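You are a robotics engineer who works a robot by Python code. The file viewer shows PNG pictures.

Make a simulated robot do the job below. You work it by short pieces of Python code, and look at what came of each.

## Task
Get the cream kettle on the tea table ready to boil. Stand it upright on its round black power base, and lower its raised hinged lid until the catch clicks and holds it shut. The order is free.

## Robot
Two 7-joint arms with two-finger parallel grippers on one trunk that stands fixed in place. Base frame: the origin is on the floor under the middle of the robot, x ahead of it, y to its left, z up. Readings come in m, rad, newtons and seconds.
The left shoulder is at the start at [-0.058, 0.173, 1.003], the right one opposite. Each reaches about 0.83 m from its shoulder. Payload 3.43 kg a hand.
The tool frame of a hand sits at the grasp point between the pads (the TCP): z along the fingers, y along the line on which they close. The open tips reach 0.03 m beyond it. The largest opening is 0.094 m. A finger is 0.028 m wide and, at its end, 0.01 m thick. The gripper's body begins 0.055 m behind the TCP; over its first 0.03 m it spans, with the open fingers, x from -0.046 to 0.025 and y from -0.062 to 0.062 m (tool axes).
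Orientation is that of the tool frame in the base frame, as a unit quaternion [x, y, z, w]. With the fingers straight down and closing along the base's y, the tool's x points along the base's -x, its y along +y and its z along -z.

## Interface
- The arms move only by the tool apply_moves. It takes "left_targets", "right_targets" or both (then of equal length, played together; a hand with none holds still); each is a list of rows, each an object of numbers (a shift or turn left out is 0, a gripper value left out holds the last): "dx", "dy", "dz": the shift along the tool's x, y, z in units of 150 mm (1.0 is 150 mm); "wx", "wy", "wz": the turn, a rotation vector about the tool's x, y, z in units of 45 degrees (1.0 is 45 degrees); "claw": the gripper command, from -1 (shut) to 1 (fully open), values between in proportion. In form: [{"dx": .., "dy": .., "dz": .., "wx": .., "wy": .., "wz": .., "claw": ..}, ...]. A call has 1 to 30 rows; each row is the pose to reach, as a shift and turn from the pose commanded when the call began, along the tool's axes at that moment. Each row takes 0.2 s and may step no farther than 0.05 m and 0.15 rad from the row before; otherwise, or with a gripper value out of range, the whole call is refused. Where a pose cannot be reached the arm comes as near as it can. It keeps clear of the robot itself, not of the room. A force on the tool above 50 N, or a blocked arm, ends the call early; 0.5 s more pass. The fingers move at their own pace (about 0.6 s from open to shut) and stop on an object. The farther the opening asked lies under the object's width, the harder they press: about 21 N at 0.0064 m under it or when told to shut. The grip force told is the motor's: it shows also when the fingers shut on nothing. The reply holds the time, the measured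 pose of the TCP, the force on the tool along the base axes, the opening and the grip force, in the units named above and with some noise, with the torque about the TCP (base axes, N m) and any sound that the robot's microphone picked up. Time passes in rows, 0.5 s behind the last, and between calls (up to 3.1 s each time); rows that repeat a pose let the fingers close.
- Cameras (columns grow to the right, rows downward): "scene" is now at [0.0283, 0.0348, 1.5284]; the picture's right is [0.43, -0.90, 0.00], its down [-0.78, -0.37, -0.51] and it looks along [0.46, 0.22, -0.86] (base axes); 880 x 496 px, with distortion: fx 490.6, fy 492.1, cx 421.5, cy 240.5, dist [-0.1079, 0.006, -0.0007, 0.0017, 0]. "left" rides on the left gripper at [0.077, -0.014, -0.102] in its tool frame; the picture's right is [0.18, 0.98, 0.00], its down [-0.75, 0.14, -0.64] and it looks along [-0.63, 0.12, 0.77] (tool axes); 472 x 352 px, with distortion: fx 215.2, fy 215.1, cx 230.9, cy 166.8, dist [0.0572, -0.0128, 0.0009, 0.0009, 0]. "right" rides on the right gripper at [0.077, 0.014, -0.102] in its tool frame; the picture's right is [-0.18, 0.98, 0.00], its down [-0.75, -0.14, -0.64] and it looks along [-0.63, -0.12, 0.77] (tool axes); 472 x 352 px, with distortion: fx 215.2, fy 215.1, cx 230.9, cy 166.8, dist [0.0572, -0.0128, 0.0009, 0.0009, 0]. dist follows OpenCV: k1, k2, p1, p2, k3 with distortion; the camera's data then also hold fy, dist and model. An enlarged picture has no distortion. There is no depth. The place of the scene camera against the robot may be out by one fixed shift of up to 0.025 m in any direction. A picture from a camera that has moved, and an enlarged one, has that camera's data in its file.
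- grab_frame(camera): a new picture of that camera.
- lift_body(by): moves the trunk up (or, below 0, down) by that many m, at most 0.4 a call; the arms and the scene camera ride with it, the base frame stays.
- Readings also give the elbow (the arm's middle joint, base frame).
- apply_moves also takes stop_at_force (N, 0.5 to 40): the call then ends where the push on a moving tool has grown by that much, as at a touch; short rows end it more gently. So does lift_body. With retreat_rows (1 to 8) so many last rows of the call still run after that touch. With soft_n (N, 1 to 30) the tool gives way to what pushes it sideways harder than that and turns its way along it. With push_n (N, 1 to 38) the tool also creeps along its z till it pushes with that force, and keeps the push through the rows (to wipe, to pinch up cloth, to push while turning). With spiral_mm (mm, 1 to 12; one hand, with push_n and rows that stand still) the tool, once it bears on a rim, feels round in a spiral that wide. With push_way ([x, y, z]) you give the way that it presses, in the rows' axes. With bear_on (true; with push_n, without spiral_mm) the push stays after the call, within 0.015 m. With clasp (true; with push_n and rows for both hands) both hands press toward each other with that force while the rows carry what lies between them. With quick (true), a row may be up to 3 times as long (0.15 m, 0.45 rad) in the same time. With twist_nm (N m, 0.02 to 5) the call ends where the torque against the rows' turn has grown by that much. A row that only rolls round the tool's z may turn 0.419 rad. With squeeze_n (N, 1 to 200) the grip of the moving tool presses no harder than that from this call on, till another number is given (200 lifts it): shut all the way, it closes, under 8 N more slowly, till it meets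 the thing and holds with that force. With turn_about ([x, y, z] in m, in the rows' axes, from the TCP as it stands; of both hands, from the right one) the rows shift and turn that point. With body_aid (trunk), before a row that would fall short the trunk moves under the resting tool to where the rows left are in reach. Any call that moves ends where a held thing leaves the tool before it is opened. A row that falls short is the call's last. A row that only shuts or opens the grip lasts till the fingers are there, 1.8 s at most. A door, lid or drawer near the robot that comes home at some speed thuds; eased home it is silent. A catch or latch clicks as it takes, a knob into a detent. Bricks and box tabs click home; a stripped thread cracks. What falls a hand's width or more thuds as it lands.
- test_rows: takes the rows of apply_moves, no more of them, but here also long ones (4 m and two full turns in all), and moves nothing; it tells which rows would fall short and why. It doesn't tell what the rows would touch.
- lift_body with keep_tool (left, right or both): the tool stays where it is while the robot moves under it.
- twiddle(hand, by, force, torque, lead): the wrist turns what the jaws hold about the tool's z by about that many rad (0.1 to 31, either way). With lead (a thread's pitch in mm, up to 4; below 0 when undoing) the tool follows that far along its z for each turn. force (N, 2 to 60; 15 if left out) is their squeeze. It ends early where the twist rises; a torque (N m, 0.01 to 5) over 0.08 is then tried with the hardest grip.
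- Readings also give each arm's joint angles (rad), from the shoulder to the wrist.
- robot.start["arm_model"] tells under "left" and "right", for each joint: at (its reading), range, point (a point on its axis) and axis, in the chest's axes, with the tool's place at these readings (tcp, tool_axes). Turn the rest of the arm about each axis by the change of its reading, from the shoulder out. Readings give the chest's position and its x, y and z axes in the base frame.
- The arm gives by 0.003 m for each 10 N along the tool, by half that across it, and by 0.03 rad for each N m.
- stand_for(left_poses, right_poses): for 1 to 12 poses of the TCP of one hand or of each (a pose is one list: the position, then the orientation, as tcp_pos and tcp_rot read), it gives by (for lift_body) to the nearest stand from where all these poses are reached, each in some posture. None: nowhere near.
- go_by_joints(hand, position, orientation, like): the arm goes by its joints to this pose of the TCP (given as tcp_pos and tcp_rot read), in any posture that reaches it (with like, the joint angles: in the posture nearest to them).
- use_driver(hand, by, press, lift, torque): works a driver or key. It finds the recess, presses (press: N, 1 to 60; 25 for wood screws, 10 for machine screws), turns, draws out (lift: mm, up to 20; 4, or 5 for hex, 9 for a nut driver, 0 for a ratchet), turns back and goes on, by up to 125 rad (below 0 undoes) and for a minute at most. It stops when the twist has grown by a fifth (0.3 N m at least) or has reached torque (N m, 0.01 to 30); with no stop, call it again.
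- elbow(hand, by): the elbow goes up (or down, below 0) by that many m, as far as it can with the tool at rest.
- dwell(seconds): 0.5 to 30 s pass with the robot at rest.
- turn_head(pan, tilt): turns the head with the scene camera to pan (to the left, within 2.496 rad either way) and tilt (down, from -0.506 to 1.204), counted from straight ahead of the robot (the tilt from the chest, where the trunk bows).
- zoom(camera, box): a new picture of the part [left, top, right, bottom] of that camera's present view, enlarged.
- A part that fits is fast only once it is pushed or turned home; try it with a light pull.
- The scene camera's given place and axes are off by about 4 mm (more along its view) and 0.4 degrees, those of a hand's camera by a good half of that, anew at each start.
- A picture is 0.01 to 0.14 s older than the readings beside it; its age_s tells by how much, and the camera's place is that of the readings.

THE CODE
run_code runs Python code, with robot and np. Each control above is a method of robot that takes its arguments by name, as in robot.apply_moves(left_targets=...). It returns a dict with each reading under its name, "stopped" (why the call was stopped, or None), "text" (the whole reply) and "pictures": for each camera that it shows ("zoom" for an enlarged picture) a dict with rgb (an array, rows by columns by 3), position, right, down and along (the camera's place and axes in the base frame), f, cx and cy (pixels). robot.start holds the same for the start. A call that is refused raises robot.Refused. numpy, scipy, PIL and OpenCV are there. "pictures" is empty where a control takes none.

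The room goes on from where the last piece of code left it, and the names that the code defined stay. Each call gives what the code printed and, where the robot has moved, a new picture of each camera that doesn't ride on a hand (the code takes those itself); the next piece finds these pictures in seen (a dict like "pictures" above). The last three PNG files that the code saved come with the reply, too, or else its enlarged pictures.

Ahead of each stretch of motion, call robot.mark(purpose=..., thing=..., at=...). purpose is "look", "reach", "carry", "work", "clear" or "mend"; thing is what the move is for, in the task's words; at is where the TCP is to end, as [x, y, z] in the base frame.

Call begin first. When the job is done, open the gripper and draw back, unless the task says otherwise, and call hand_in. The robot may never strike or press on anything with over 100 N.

Request:
begin()

```text
The code runs in /workdir/runs/start0.
clock: 0.0
left_tcp_pos: [0.2741, 0.3308, 1.1867]
left_tcp_rot: [0.0, 1.0, 0.0, 0.0]
left_ft_force: [0.1, 0.1, -0.2]
left_wrist_torque: [-0.01, -0.05, 0.03]
left_finger_gap: 0.0942
left_finger_force: 0.1
left_joint angles: [0.239, -0.096, 0.208, 1.312, -0.326, 1.751, -0.145]
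left_elbow: [-0.0096, 0.2792, 1.3054]
right_tcp_pos: [0.2972, 0.0157, 1.1873]
right_tcp_rot: [-0.001, 1.0, 0.0, 0.001]
right_ft_force: [0.1, 0.9, 0.1]
right_wrist_torque: [-0.01, -0.01, -0.01]
right_finger_gap: 0.0939
right_finger_force: 0.1
right_joint angles: [-0.951, 0.36, -0.173, 1.148, -0.293, 1.775, 0.719]
right_elbow: [0.076, -0.1617, 1.2994]
trunk travel left (down, up): [-0.28, 0.056]
chest position: [-0.0865, -0.0003, 1.0073]
chest axes: [[0.9897, -0.0002, -0.1433], [0.0002, 1.0, 0.0], [0.1433, 0.0, 0.9897]]
head pan, tilt: [0.449, 1.04]
at 0 s; pictures: scene
```

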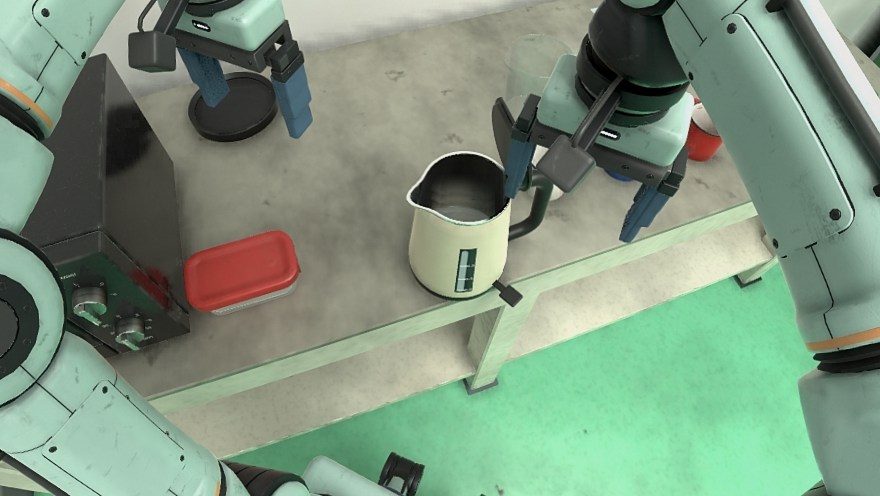

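```python
from PIL import Image
import cv2
print(robot.start.keys())
print(robot.start['text'] if 'text' in robot.start else '')
print(robot.start['arm_model'])
def save(p,name,scale=1):
    im=Image.fromarray(p['rgb'])
    if scale!=1: im=im.resize((int(im.width*scale),int(im.height*scale)),Image.LANCZOS)
    im.save(name)
L=robot.grab_frame(camera='left'); R=robot.grab_frame(camera='right')
L0=L['pictures']['left']; R0=R['pictures']['right']
S0=robot.grab_frame(camera='scene')['pictures']['scene']
for p in (L0,R0,S0): print({k:v for k,v in p.items() if k!='rgb'})
save(L0,'L0.png',2); save(R0,'R0.png',2); save(S0,'S0.png',2)
```

```text
dict_keys(['stopped', 'text', 'clock', 'left_tcp_pos', 'left_tcp_rot', 'left_ft_force', 'left_wrist_torque', 'left_finger_gap', 'left_finger_force', 'left_joint angles', 'left_elbow', 'right_tcp_pos', 'right_tcp_rot', 'right_ft_force', 'right_wrist_torque', 'right_finger_gap', 'right_finger_force', 'right_joint angles', 'right_elbow', 'trunk travel left (down, up)', 'chest position', 'chest axes', 'head pan, tilt', 'pictures', 'arm_model'])
clock: 0.0
left_tcp_pos: [0.2741, 0.3308, 1.1867]
left_tcp_rot: [0.0, 1.0, 0.0, 0.0]
left_ft_force: [0.1, 0.1, -0.2]
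left_wrist_torque: [-0.01, -0.05, 0.03]
left_finger_gap: 0.0942
left_finger_force: 0.1
left_joint angles: [0.239, -0.096, 0.208, 1.312, -0.326, 1.751, -0.145]
left_elbow: [-0.0096, 0.2792, 1.3054]
right_tcp_pos: [0.2972, 0.0157, 1.1873]
right_tcp_rot: [-0.001, 1.0, 0.0, 0.001]
right_ft_force: [0.1, 0.9, 0.1]
right_wrist_torque: [-0.01, -0.01, -0.01]
right_finger_gap: 0.0939
right_finger_force: 0.1
right_joint angles: [-0.951, 0.36, -0.173, 1.148, -0.293, 1.775, 0.719]
right_elbow: [0.076, -0.1617, 1.2994]
trunk travel left (down, up): [-0.28, 0.056]
chest position: [-0.0865, -0.0003, 1.0073]
chest axes: [[0.9897, -0.0002, -0.1433], [0.0002, 1.0, 0.0], [0.1433, 0.0, 0.9897]]
head pan, tilt: [0.449, 1.04]
{'left': {'at': [0.23963, -0.09669, 0.20717, 1.31301, -0.32673, 1.74987, -0.14434], 'range': [[-2.25147, 2.25147], [-1.46608, 2.05949], [-2.56563, 2.56563], [0.03491, 2.56563], [-2.86234, 2.86234], [-2.00713, 2.00713], [-3.00197, 3.00197]], 'point': [[0.03, 0.1192, -0.1485], [0.03, 0.1734, 0.0], [0.0209, 0.2044, 0.0912], [0.0351, 0.2787, 0.3067], [0.1122, 0.3026, 0.3685], [0.3021, 0.3312, 0.4324], [0.3121, 0.3312, 0.3631]], 'axis': [[0.0, 0.3429, 0.9394], [-0.2373, 0.9125, -0.3331], [0.0937, -0.3198, -0.9429], [-0.0333, 0.9455, -0.324], [-0.9383, -0.1413, -0.3158], [-0.1421, 0.9896, -0.0207], [-0.1433, 0.0001, 0.9897]], 'slides': [False, False, False, False, False, False, False], 'tcp': [0.3315, 0.3312, 0.2295], 'tool_axes': [[-0.9897, 0.0002, -0.1433], [0.0002, 1.0, -0.0001], [0.1433, -0.0001, -0.9897]]}, 'right': {'at': [-0.95068, 0.35989, -0.17349, 1.14895, -0.29391, 1.77483, 0.71838], 'range': [[-2.25147, 2.25147], [-1.46608, 2.05949], [-2.56563, 2.56563], [0.03491, 2.56563], [-2.86234, 2.86234], [-2.00713, 2.00713], [-3.00197, 3.00197]], 'point': [[0.03, -0.1192, -0.1485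], [0.03, -0.1734, 0.0], [0.0498, -0.1784, 0.0945], [0.12, -0.1642, 0.3115], [0.1835, -0.1151, 0.3738], [0.3253, 0.0153, 0.4358], [0.3354, 0.0153, 0.3665]], 'axis': [[0.0, 0.3429, -0.9394], [-0.8138, 0.5459, 0.1993], [0.2047, -0.0517, 0.9775], [-0.7077, 0.6821, 0.1842], [0.7008, 0.6443, 0.3063], [-0.6512, 0.753, -0.0943], [0.1434, 0.0001, -0.9897]], 'slides': [False, False, False, False, False, False, False], 'tcp': [0.3547, 0.0153, 0.2329], 'tool_axes': [[-0.9897, 0.0002, -0.1434], [0.0002, 1.0, 0.0001], [0.1434, 0.0001, -0.9897]]}}
{'position': array([0.1968, 0.3186, 1.2896]), 'right': array([-1.844e-01,  9.829e-01, -9.000e-04]), 'down': array([0.7526, 0.1417, 0.643 ]), 'along': array([ 0.6321,  0.1178, -0.7659]), 'f': 215.2, 'cx': 230.9, 'cy': 166.8, 'fy': 215.1, 'dist': array([ 0.0572, -0.0128,  0.0009,  0.0009,  0.    ]), 'model': 'radial', 'age_s': 0.03}
{'position': array([0.2195, 0.0316, 1.2888]), 'right': array([ 0.1845,  0.9828, -0.0012]), 'down': array([ 0.7533, -0.1407,  0.6424]), 'along': array([ 0.6312, -0.1195, -0.7663]), 'f': 215.2, 'cx': 230.9, 'cy': 166.8, 'fy': 215.1, 'dist': array([ 0.0572, -0.0128,  0.0009,  0.0009,  0.    ]), 'model': 'radial', 'age_s': 0.051}
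{'position': array([0.0283, 0.0348, 1.5284]), 'right': array([ 0.4337, -0.9011,  0.    ]), 'down': array([-0.7775, -0.3742, -0.5055]), 'along': array([ 0.4555,  0.2192, -0.8628]), 'f': 490.6, 'cx': 421.5, 'cy': 240.5, 'fy': 492.1, 'dist': array([-0.1079,  0.006 , -0.0007,  0.0017,  0.    ]), 'model': 'radial', 'age_s': 0.053}
at 0 s; pictures: L0.png, R0.png, S0.png
```

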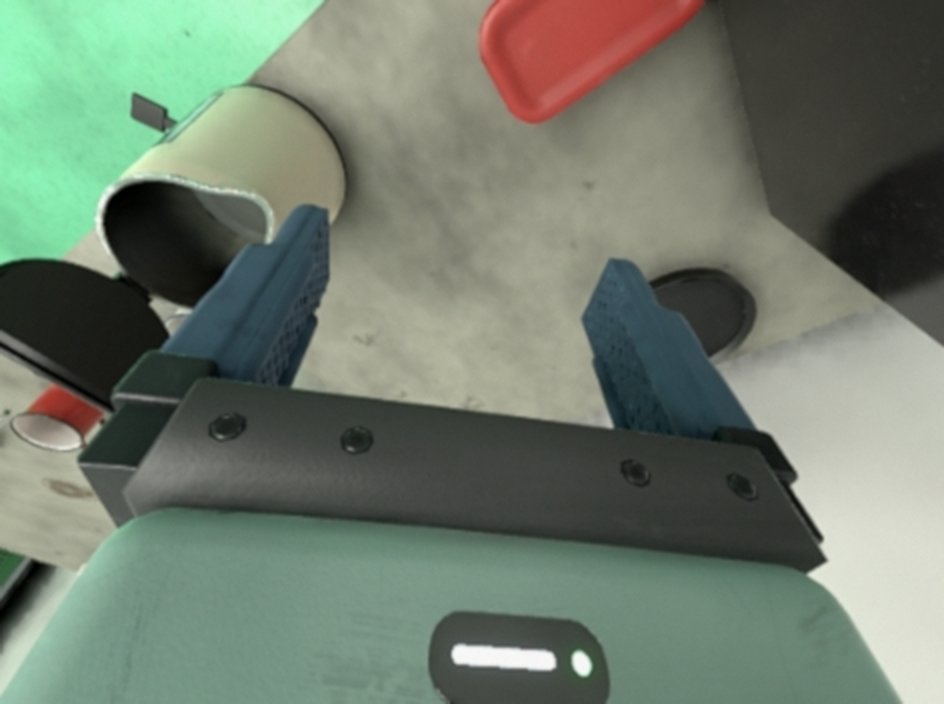

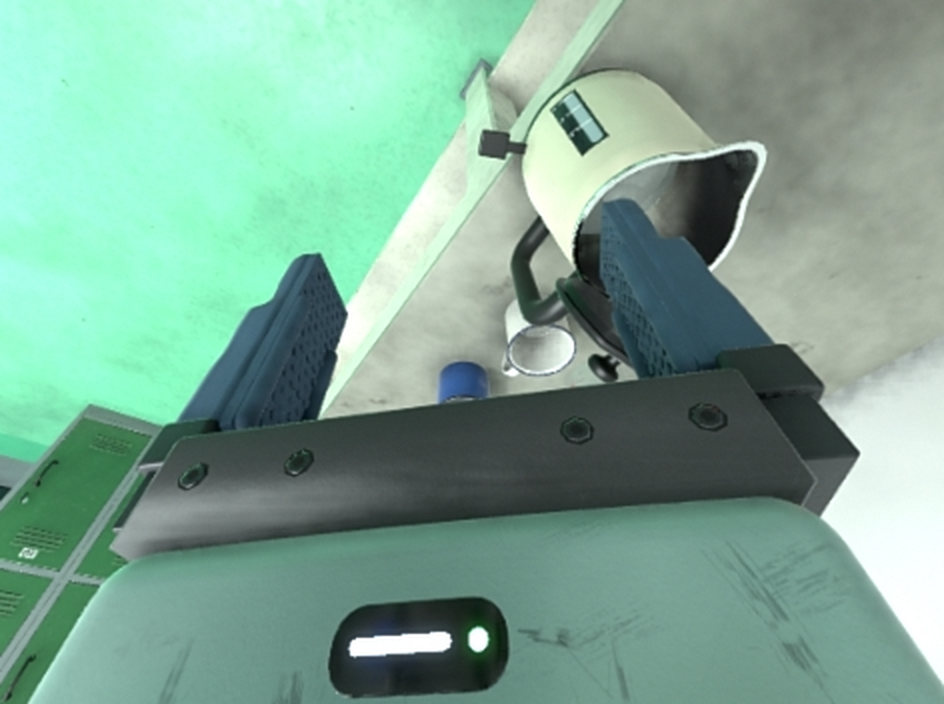

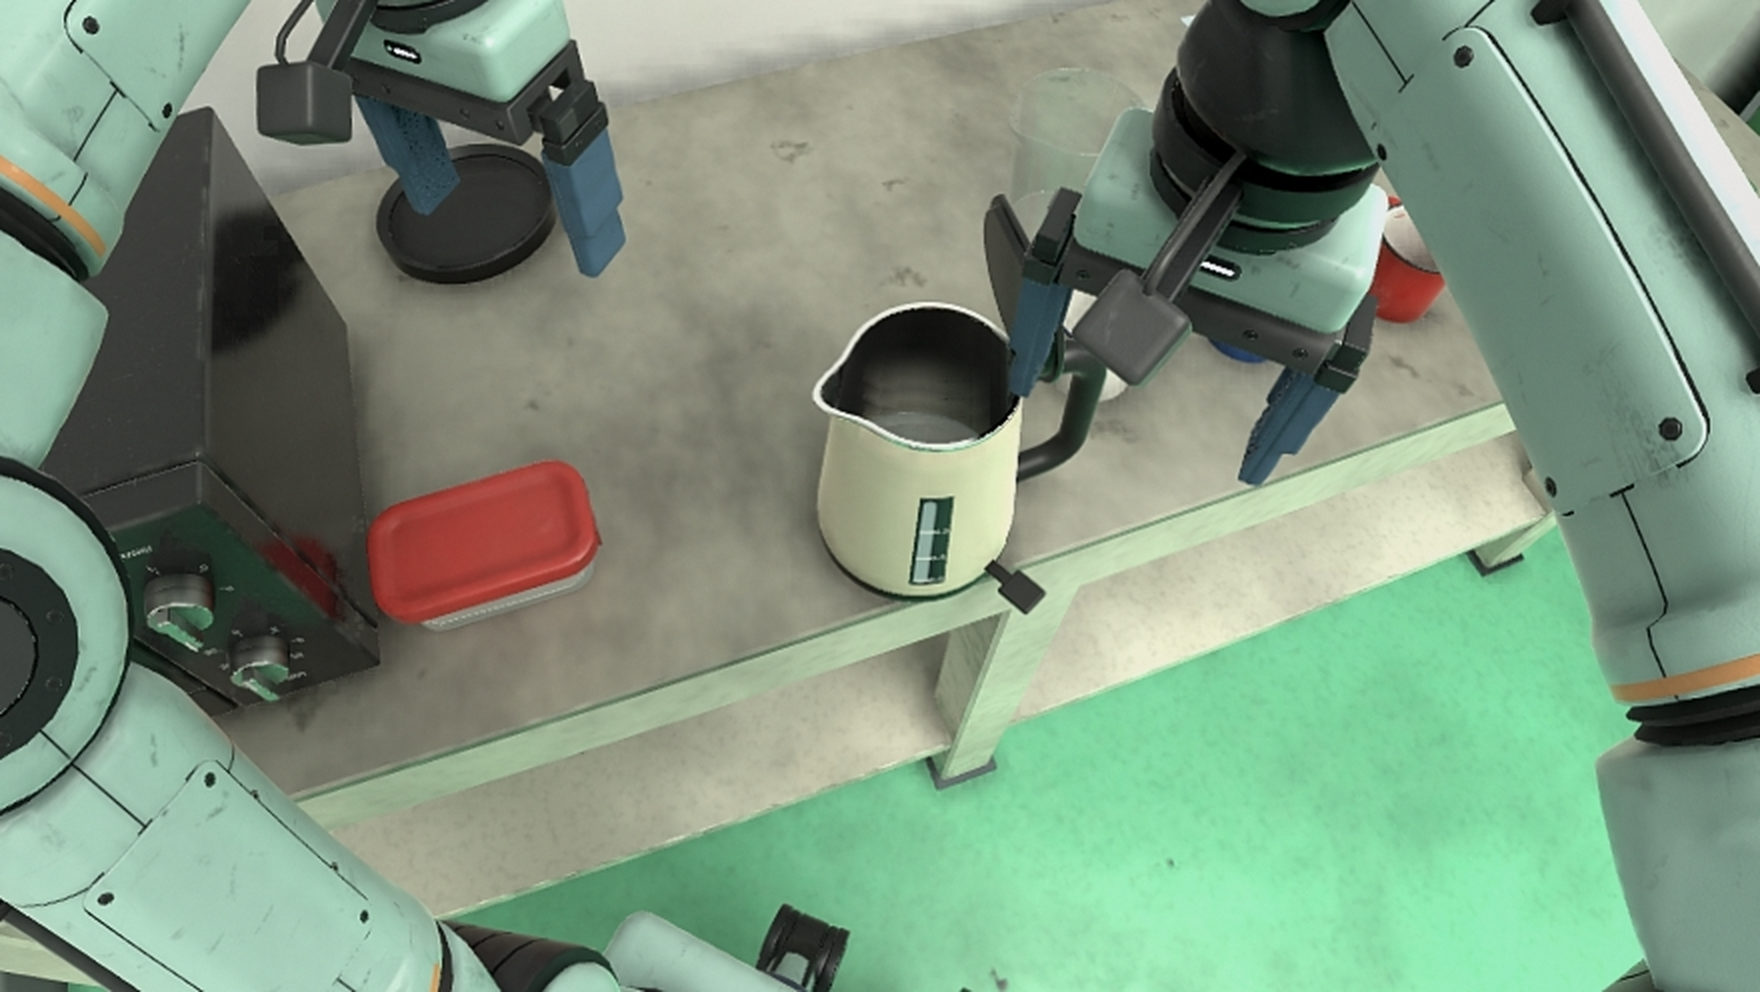

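```python
def zoom(cam,box,name):
    z=robot.zoom(camera=cam,box=box)['pictures']['zoom']
    save(z,name); print(name,z['rgb'].shape,{k:v for k,v in z.items() if k!='rgb'})
    return z
ZS1=zoom('scene',[380,80,620,320],'ZS1.png')
ZR1=zoom('right',[220,20,400,200],'ZR1.png')
ZL1=zoom('left',[0,30,200,230],'ZL1.png')
```

```text
ZS1.png (497, 880, 3) {'position': array([0.0283, 0.0348, 1.5284]), 'right': array([ 0.4337, -0.9011,  0.    ]), 'down': array([-0.7775, -0.3742, -0.5055]), 'along': array([ 0.4555,  0.2192, -0.8628]), 'f': 993.8, 'cx': 275.9, 'cy': 333.2, 'age_s': 0.053}
ZR1.png (351, 472, 3) {'position': array([0.2195, 0.0316, 1.2888]), 'right': array([ 0.1845,  0.9828, -0.0012]), 'down': array([ 0.7533, -0.1407,  0.6424]), 'along': array([ 0.6312, -0.1195, -0.7663]), 'f': 426.7, 'cx': 84.3, 'cy': 285.0, 'age_s': 0.051}
ZL1.png (351, 472, 3) {'position': array([0.1968, 0.3186, 1.2896]), 'right': array([-1.844e-01,  9.829e-01, -9.000e-04]), 'down': array([0.7526, 0.1417, 0.643 ]), 'along': array([ 0.6321,  0.1178, -0.7659]), 'f': 383.1, 'cx': 433.3, 'cy': 238.8, 'age_s': 0.03}
at 0 s; pictures: ZS1.png, ZR1.png, ZL1.png
```

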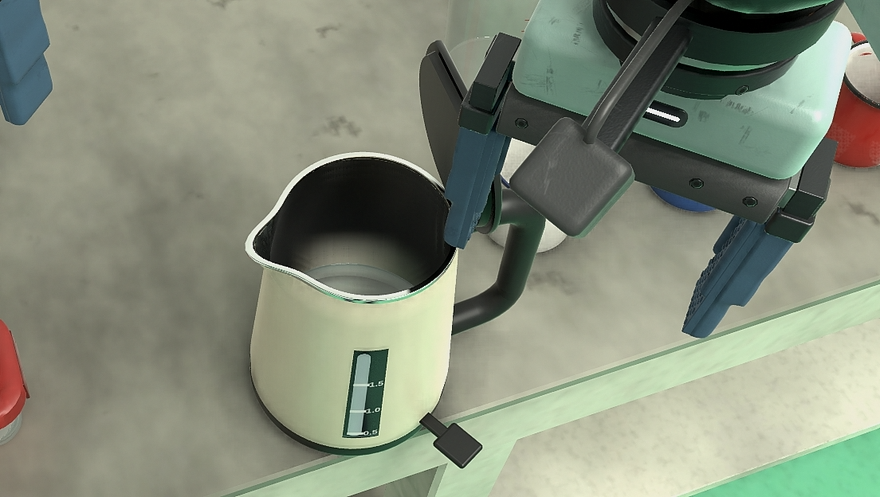

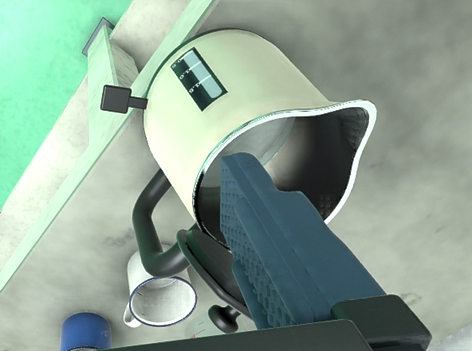

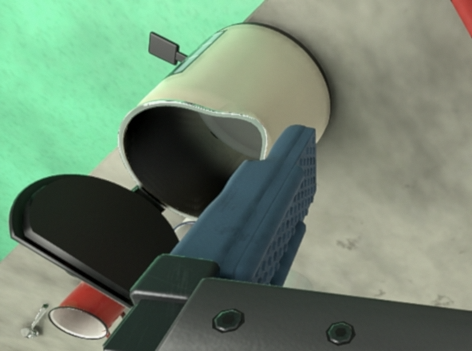

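```python
def zoom(cam,box,name,scale=1):
    z=robot.zoom(camera=cam,box=box)['pictures']['zoom']
    save(z,name,scale); print(name,z['rgb'].shape,{k:v for k,v in z.items() if k in('f','cx','cy')})
    return z
ZS2=zoom('scene',[395,170,570,315],'ZS2.png',2)
ZR2=zoom('right',[230,25,390,140],'ZR2.png',3)
ZL2=zoom('left',[40,35,180,150],'ZL2.png',3)
```

```text
ZS2.png (497, 880, 3) {'f': 1669.4, 'cx': 229.7, 'cy': 241.6}
ZR2.png (351, 472, 3) {'f': 652.7, 'cx': 2.9, 'cy': 425.9}
ZL2.png (351, 472, 3) {'f': 668.5, 'cx': 600.7, 'cy': 401.6}
at 0 s; pictures: ZS2.png, ZR2.png, ZL2.png
```

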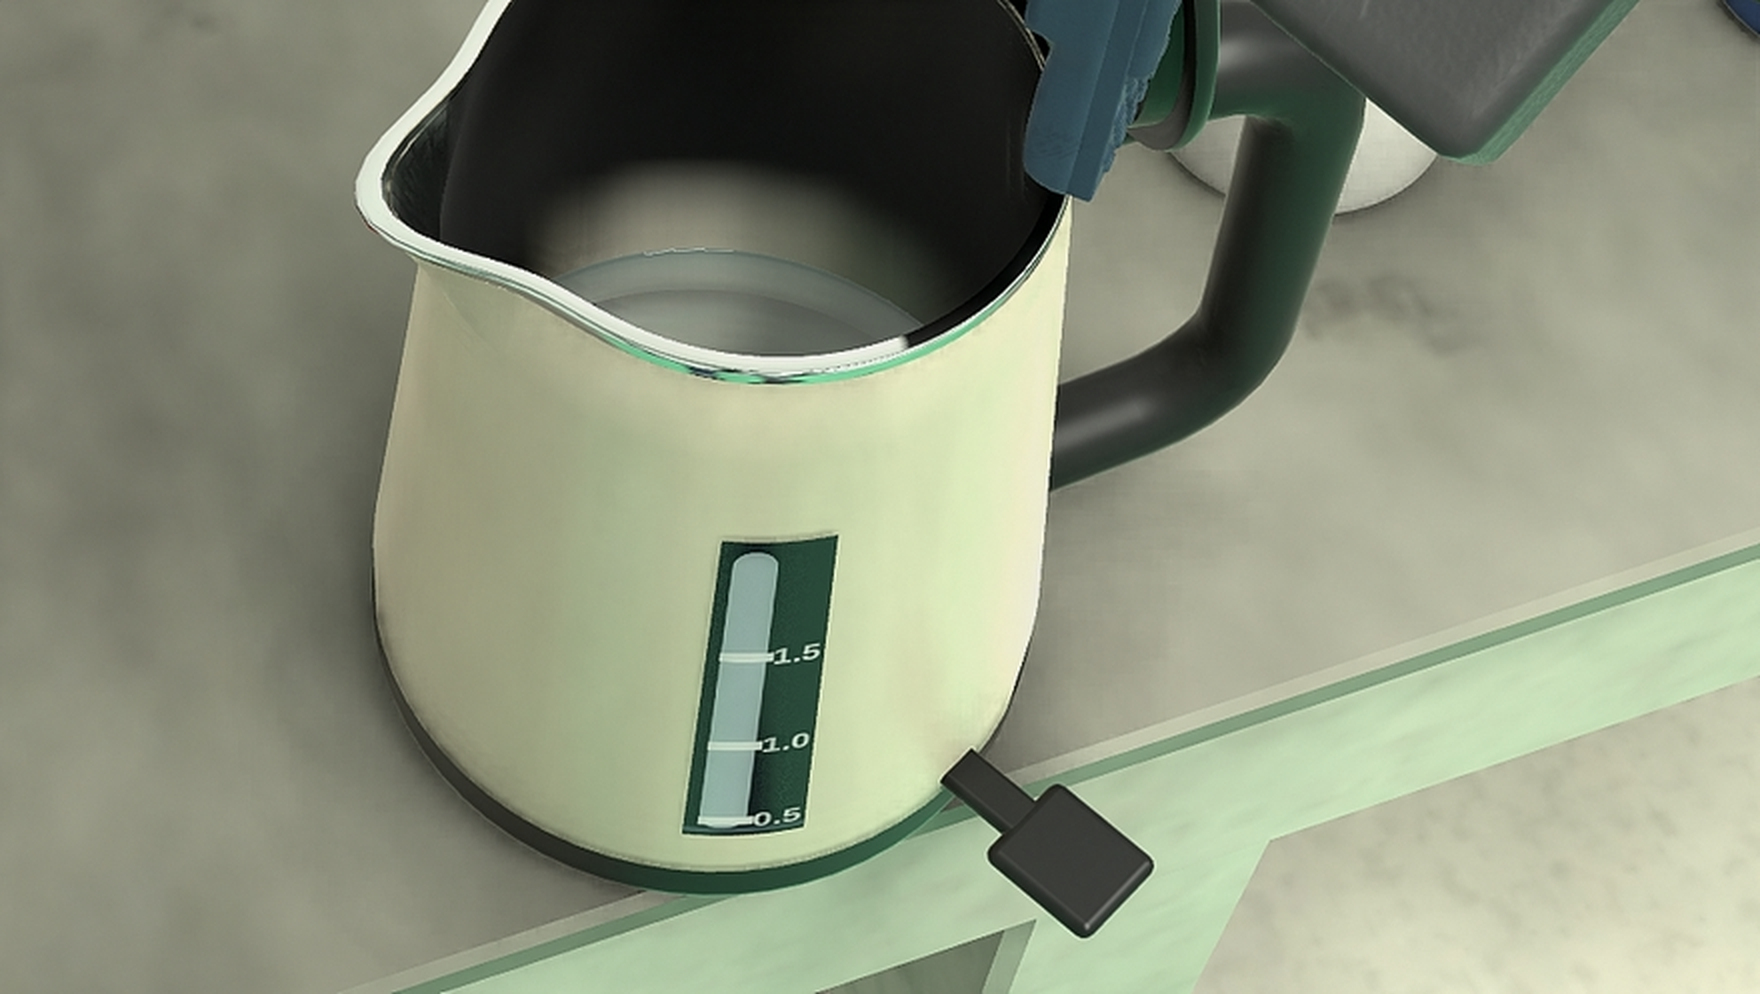

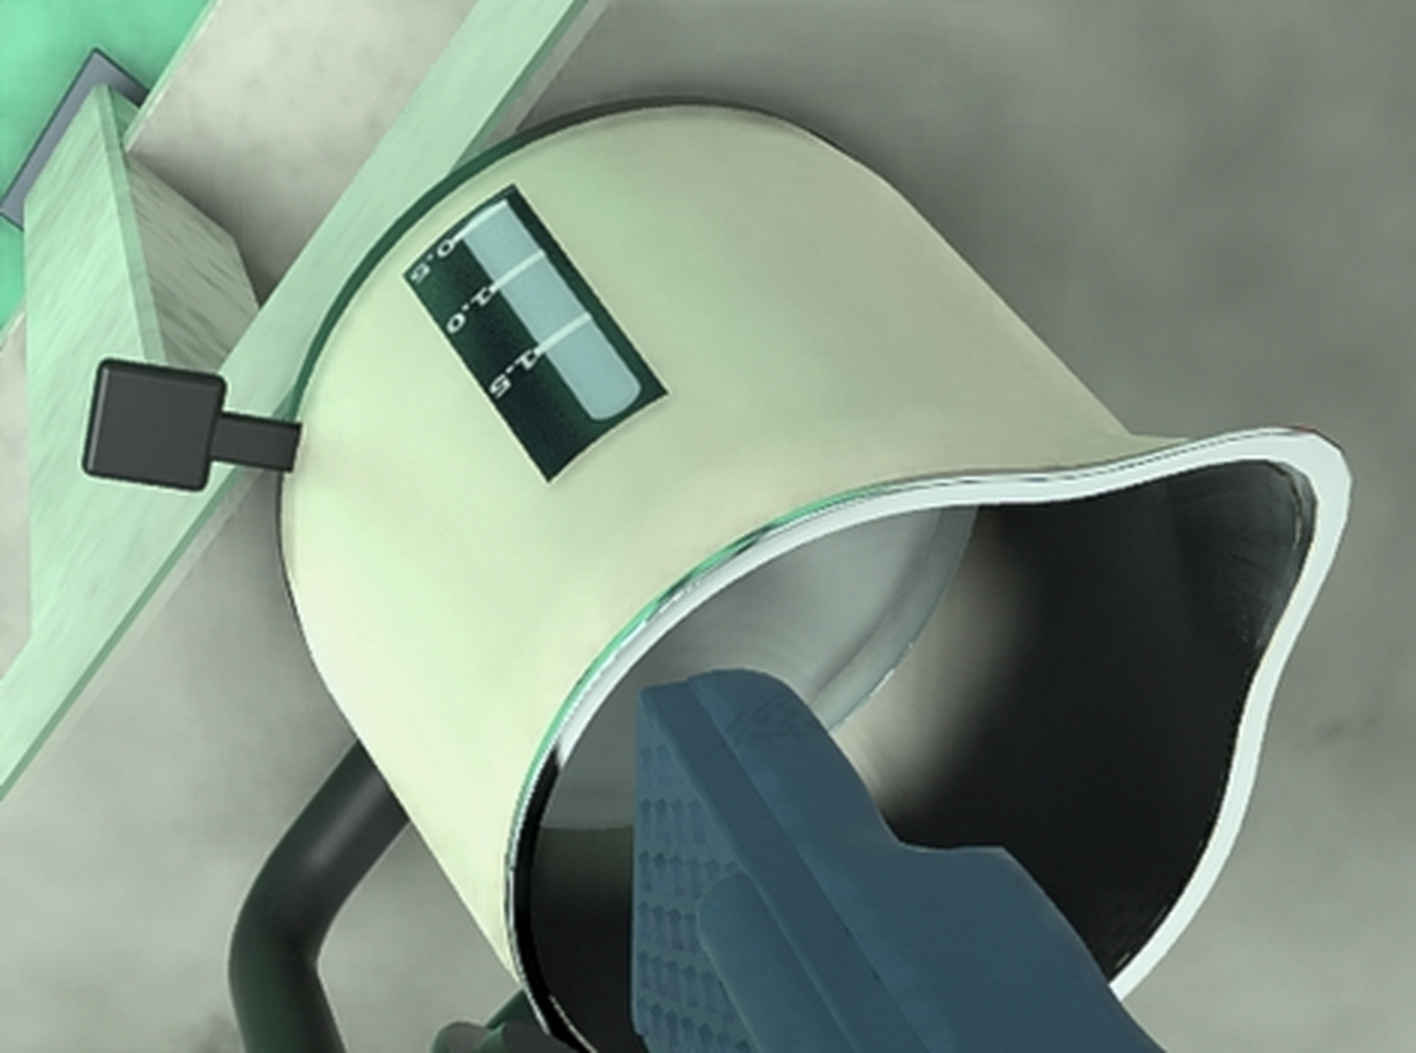

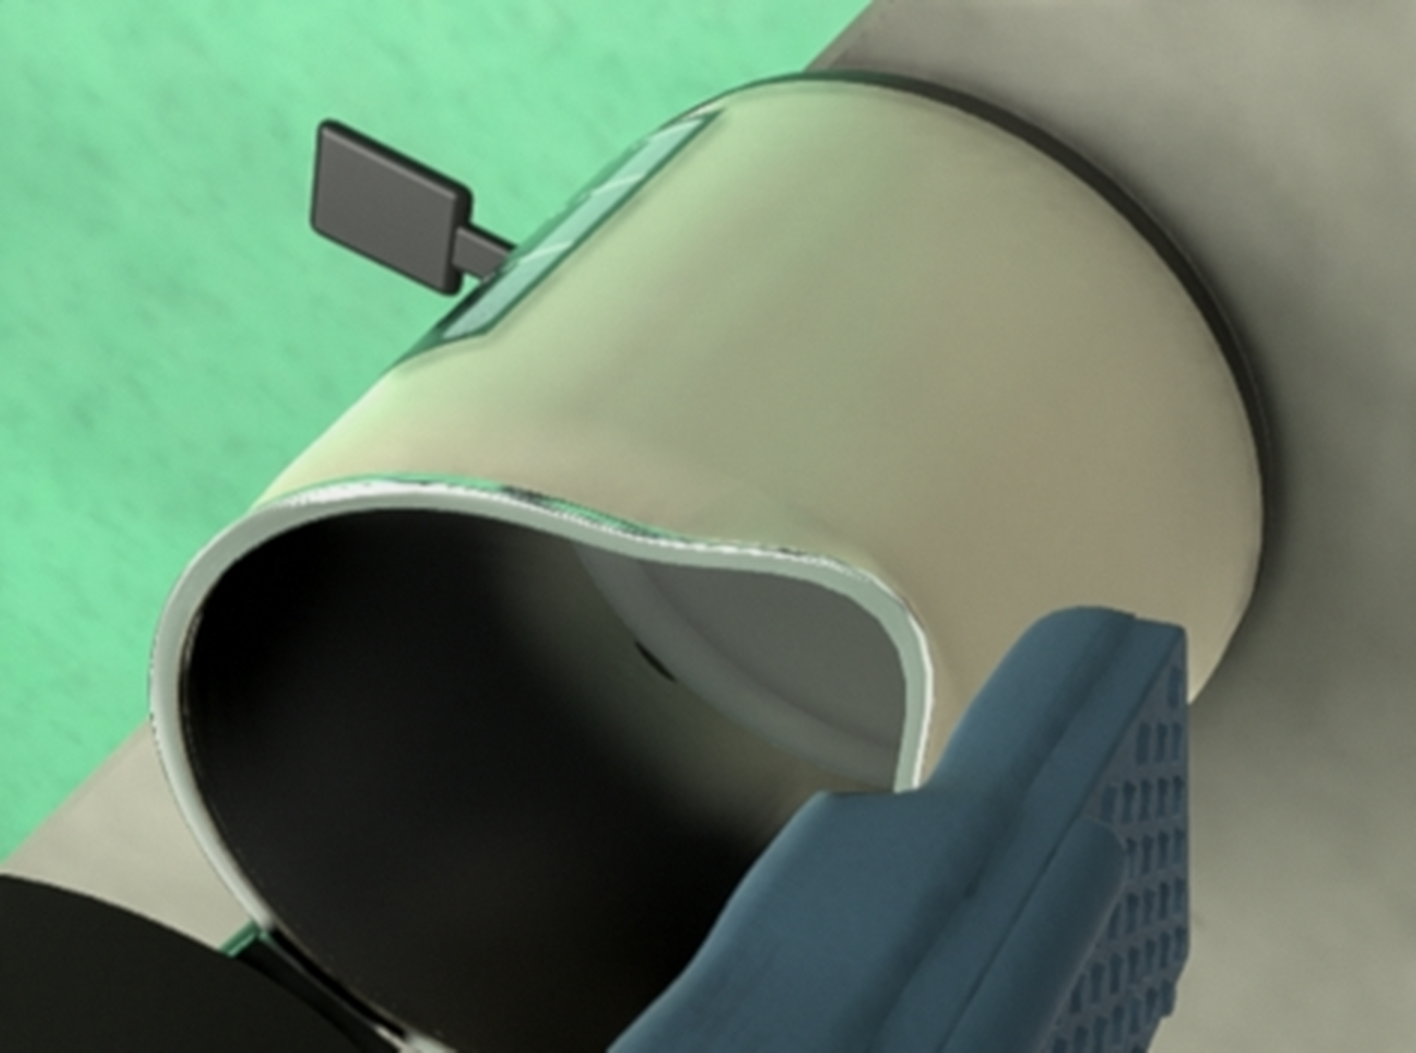

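```python
from scipy.spatial.transform import Rotation as Rot
from scipy.optimize import least_squares
np.set_printoptions(precision=4,suppress=True,linewidth=150)
def K(p): return np.array([[p['f'],0,p['cx']],[0,p.get('fy',p['f']),p['cy']],[0,0,1.]])
def Rm(p):
    M=np.array([p['right'],p['down'],p['along']]).T
    u,s,vt=np.linalg.svd(M); return u@vt
def ray(p,uv,s=1):
    uv=(np.array(uv,float)+.5)/s-.5
    d=p.get('dist',np.zeros(5))
    n=cv2.undistortPointsIter(uv.reshape(1,1,2),K(p),np.array(d,float),None,None,(3,50,1e-9)).ravel()
    v=Rm(p)@np.array([n[0],n[1],1]); return np.array(p['position'],float),v/np.linalg.norm(v)
def proj(p,X,s=1,off=np.zeros(3)):
    X=np.atleast_2d(X).astype(float)
    Xc=(X-np.array(p['position'])-off)@Rm(p)
    uv,_=cv2.projectPoints(Xc,np.zeros(3),np.zeros(3),K(p),np.array(p.get('dist',np.zeros(5)),float))
    return (uv.reshape(-1,2)+.5)*s-.5
def tri(rays):
    A=np.zeros((3,3));b=np.zeros(3)
    for o,d in rays:
        M=np.eye(3)-np.outer(d,d);A+=M;b+=M@o
    X=np.linalg.solve(A,b)
    return X,[np.linalg.norm(np.cross(X-o,d)) for o,d in rays]
def onz(r,z):
    o,d=r; return o+d*(z-o[2])/d[2]
F={'pad':[(1071,857),(156,425),(387,208)],
 'wTL':[(722,541),(669,393),(487,337)],
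 'wBL':[(682,833),(514,184),(724,109)],
 'wTR':[(839,535),(550,483),None],
 'wBR':[(803,829),(403,272),None],
 'st1':[(972,749),(294,471),None],
 'st2':[(941,780),(301,424),None]}
for k,(a,b,c) in F.items():
    rs=ray(ZS2,a,2); rr=ray(ZR2,b,3)
    print(k,'S-R',*tri([rs,rr]))
    if c:
        rl=ray(ZL2,c,3); X,e=tri([rr,rl]); print('   R-L',X,e,'scene miss',(X-rs[0])-rs[1]*((X-rs[0])@rs[1]))
ZS3=zoom('scene',[170,55,320,155],'ZS3.png',2)
ZL3=zoom('left',[305,120,395,190],'ZL3.png',3)
ZR3=zoom('right',[240,100,340,200],'ZR3.png',3)
```

```text
pad S-R [0.3416 0.0405 0.8854] [np.float64(0.0030073702106879177), np.float64(0.003007370210687903)]
   R-L [0.3631 0.0386 0.8195] [np.float64(0.0015905355682317842), np.float64(0.0015905355682318335)] scene miss [-0.0085 -0.0057 -0.0042]
wTL S-R [0.3278 0.1195 0.9736] [np.float64(0.006280071708703708), np.float64(0.00628007170870377)]
   R-L [0.3373 0.1223 0.9412] [np.float64(0.0018376298874297641), np.float64(0.0018376298874298428)] scene miss [-0.0086 -0.0072 -0.0059]
wBL S-R [0.3178 0.1165 0.8662] [np.float64(0.005318211107047235), np.float64(0.005318211107047181)]
   R-L [0.3261 0.1181 0.8312] [np.float64(0.0018389229092877375), np.float64(0.001838922909287628)] scene miss [-0.0072 -0.0076 -0.0042]
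wTR S-R [0.3336 0.099  0.9839] [np.float64(0.005706504443975713), np.float64(0.0057065044439758225)]
wBR S-R [0.3267 0.093  0.8749] [np.float64(0.004713357809996087), np.float64(0.004713357809996141)]
st1 S-R [0.3573 0.0676 0.8815] [np.float64(0.003952035629267802), np.float64(0.003952035629267839)]
st2 S-R [0.3504 0.0708 0.8756] [np.float64(0.004430487771545765), np.float64(0.004430487771545843)]
ZS3.png (497, 880, 3) {'f': 2255.2, 'cx': 1283.6, 'cy': 892.5}
ZL3.png (351, 472, 3) {'f': 1087.5, 'cx': -352.3, 'cy': 234.3}
ZR3.png (351, 472, 3) {'f': 757.4, 'cx': 30.8, 'cy': 234.1}
at 0 s; pictures: ZS3.png, ZL3.png, ZR3.png
```

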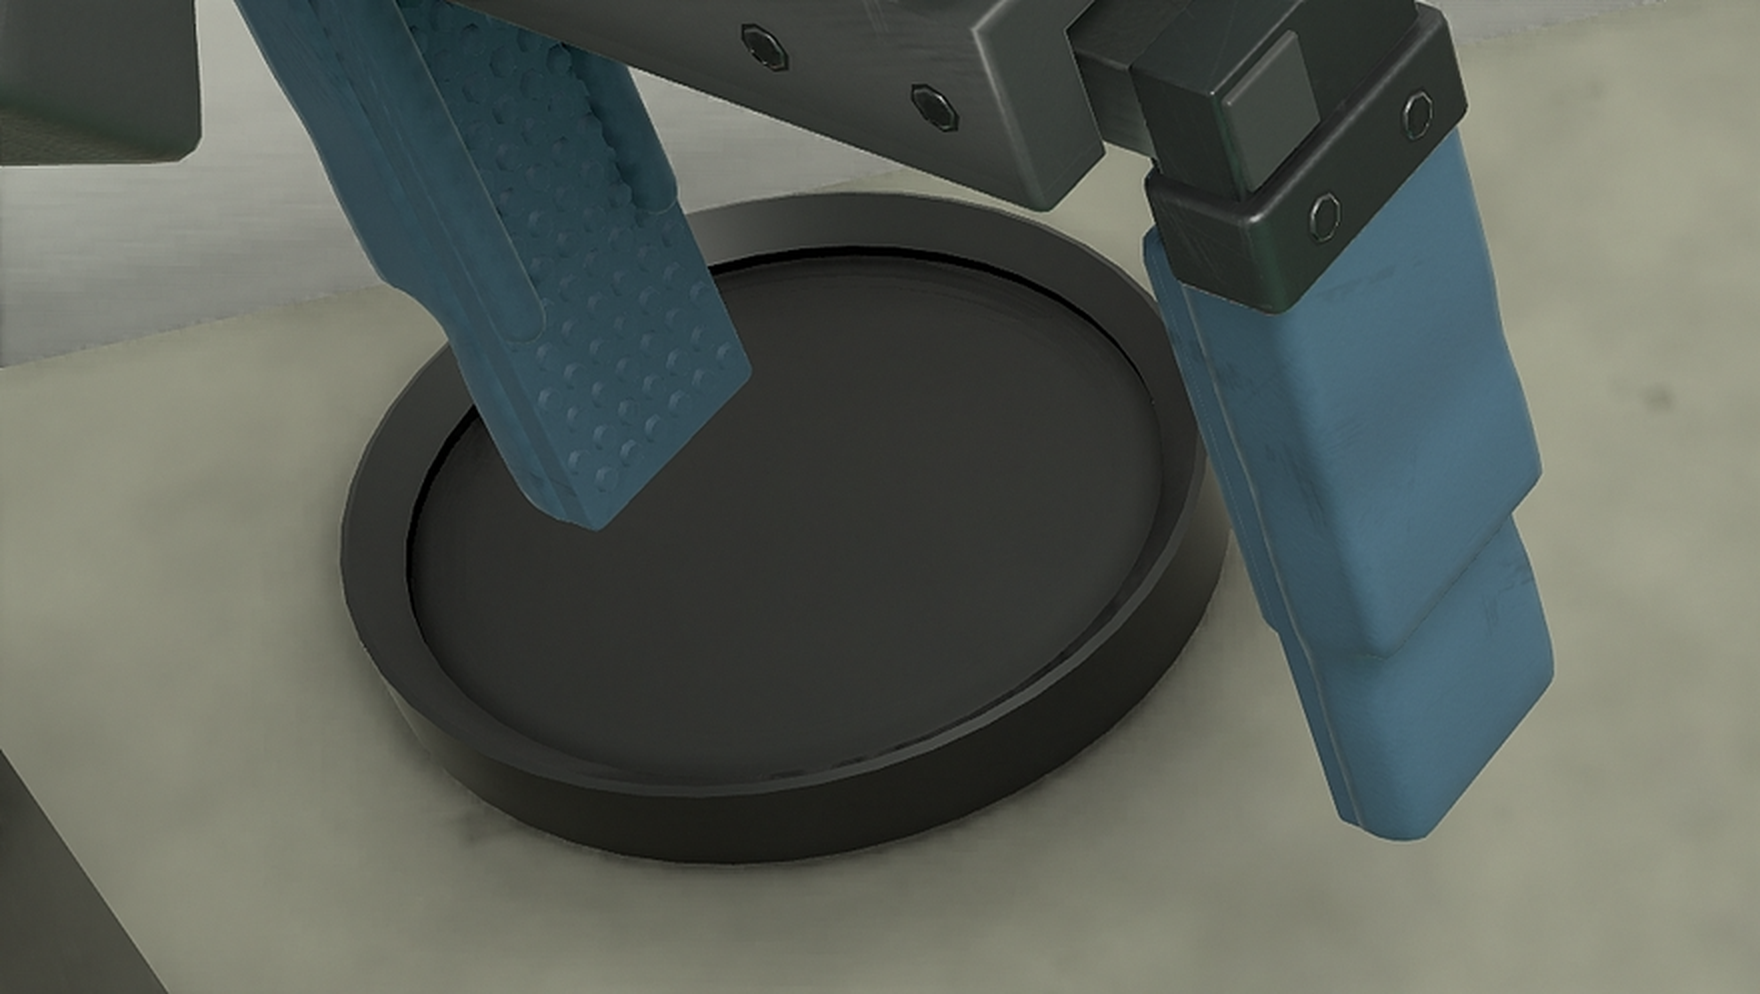

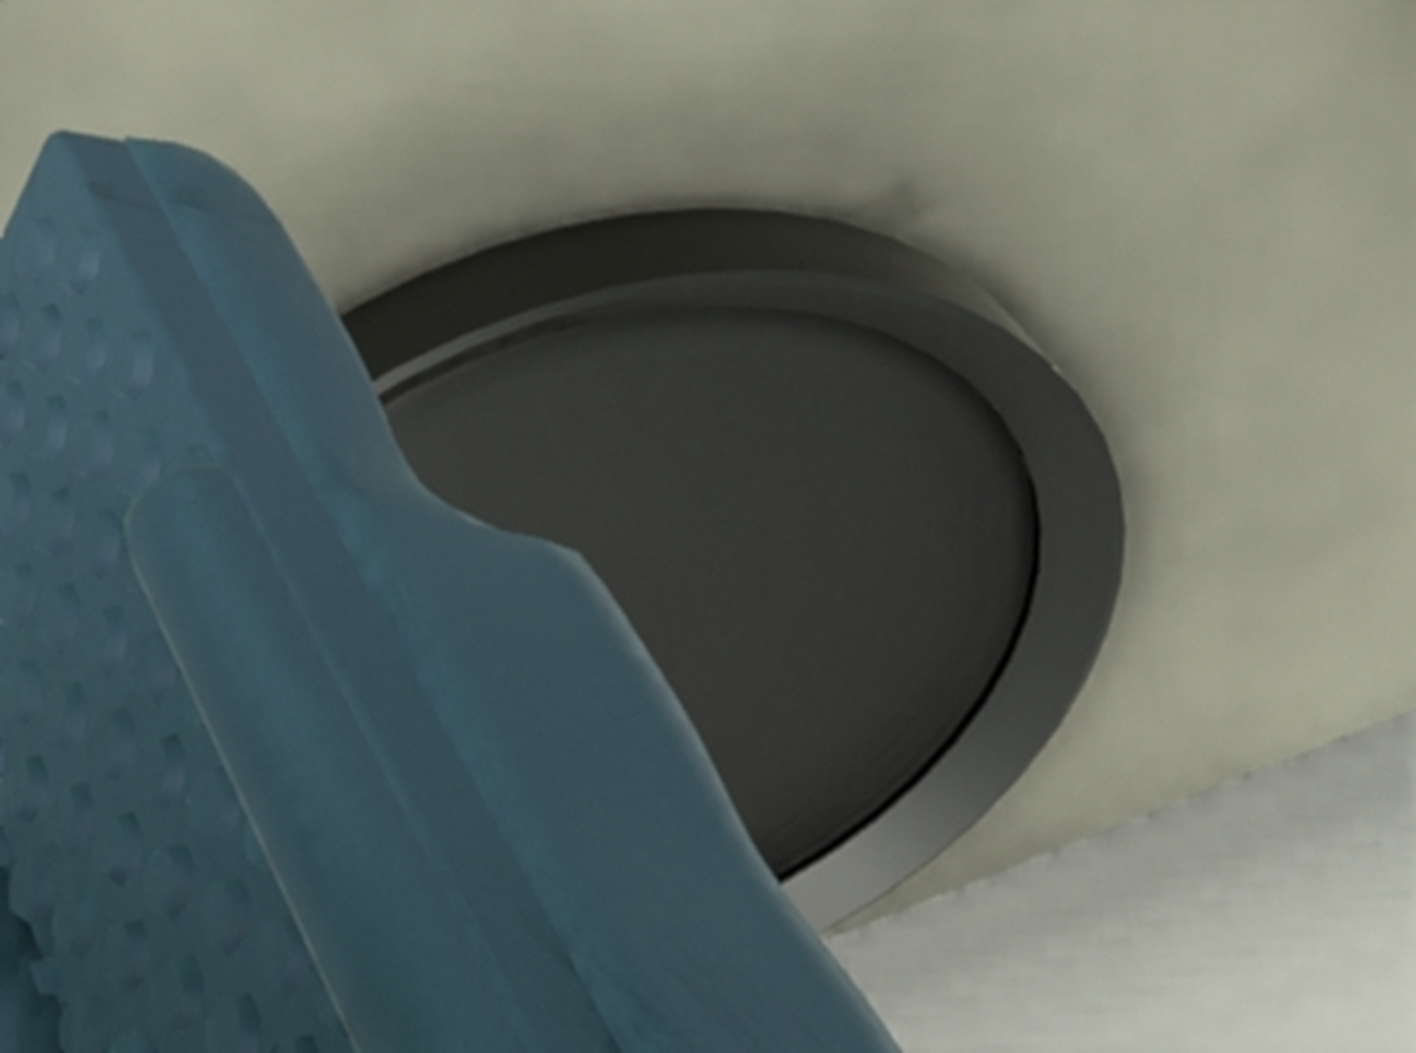

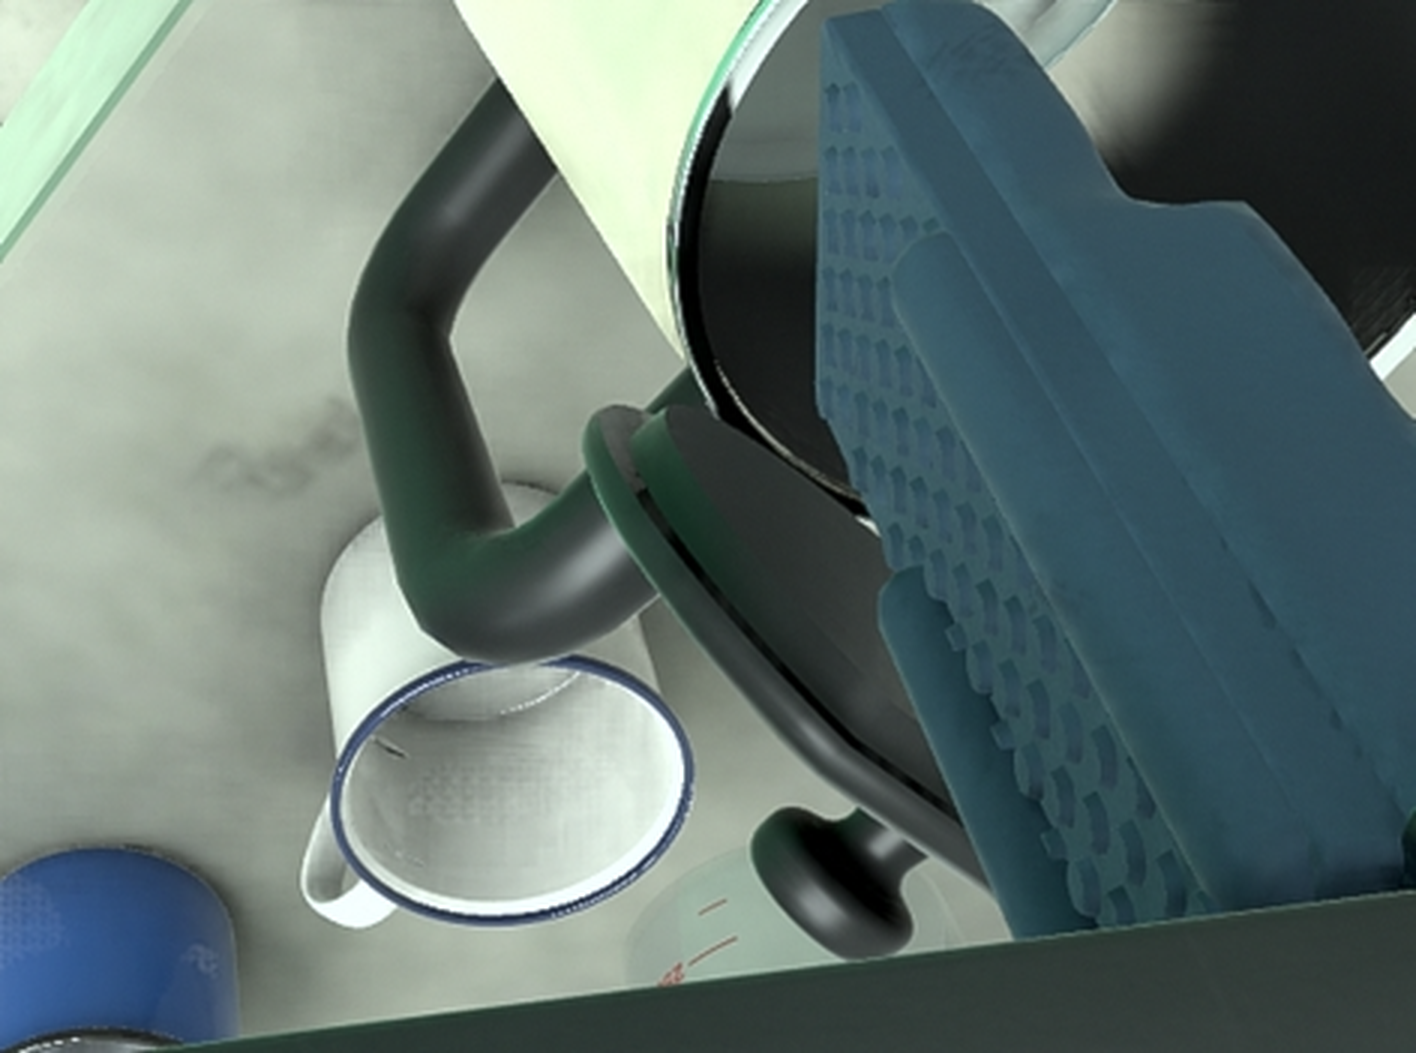

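```python
ZS4=zoom('scene',[60,40,480,380],'ZS4.png',2)
ZL4=zoom('left',[160,0,420,200],'ZL4.png',3)
ZR4=zoom('right',[330,20,472,210],'ZR4.png',3)
```

```text
ZS4.png (497, 880, 3) {'f': 658.2, 'cx': 667.1, 'cy': 294.2}
ZL4.png (351, 472, 3) {'f': 387.1, 'cx': 135.4, 'cy': 291.4}
ZR4.png (351, 472, 3) {'f': 408.0, 'cx': 10.4, 'cy': 270.1}
at 0 s; pictures: ZS4.png, ZL4.png, ZR4.png
```

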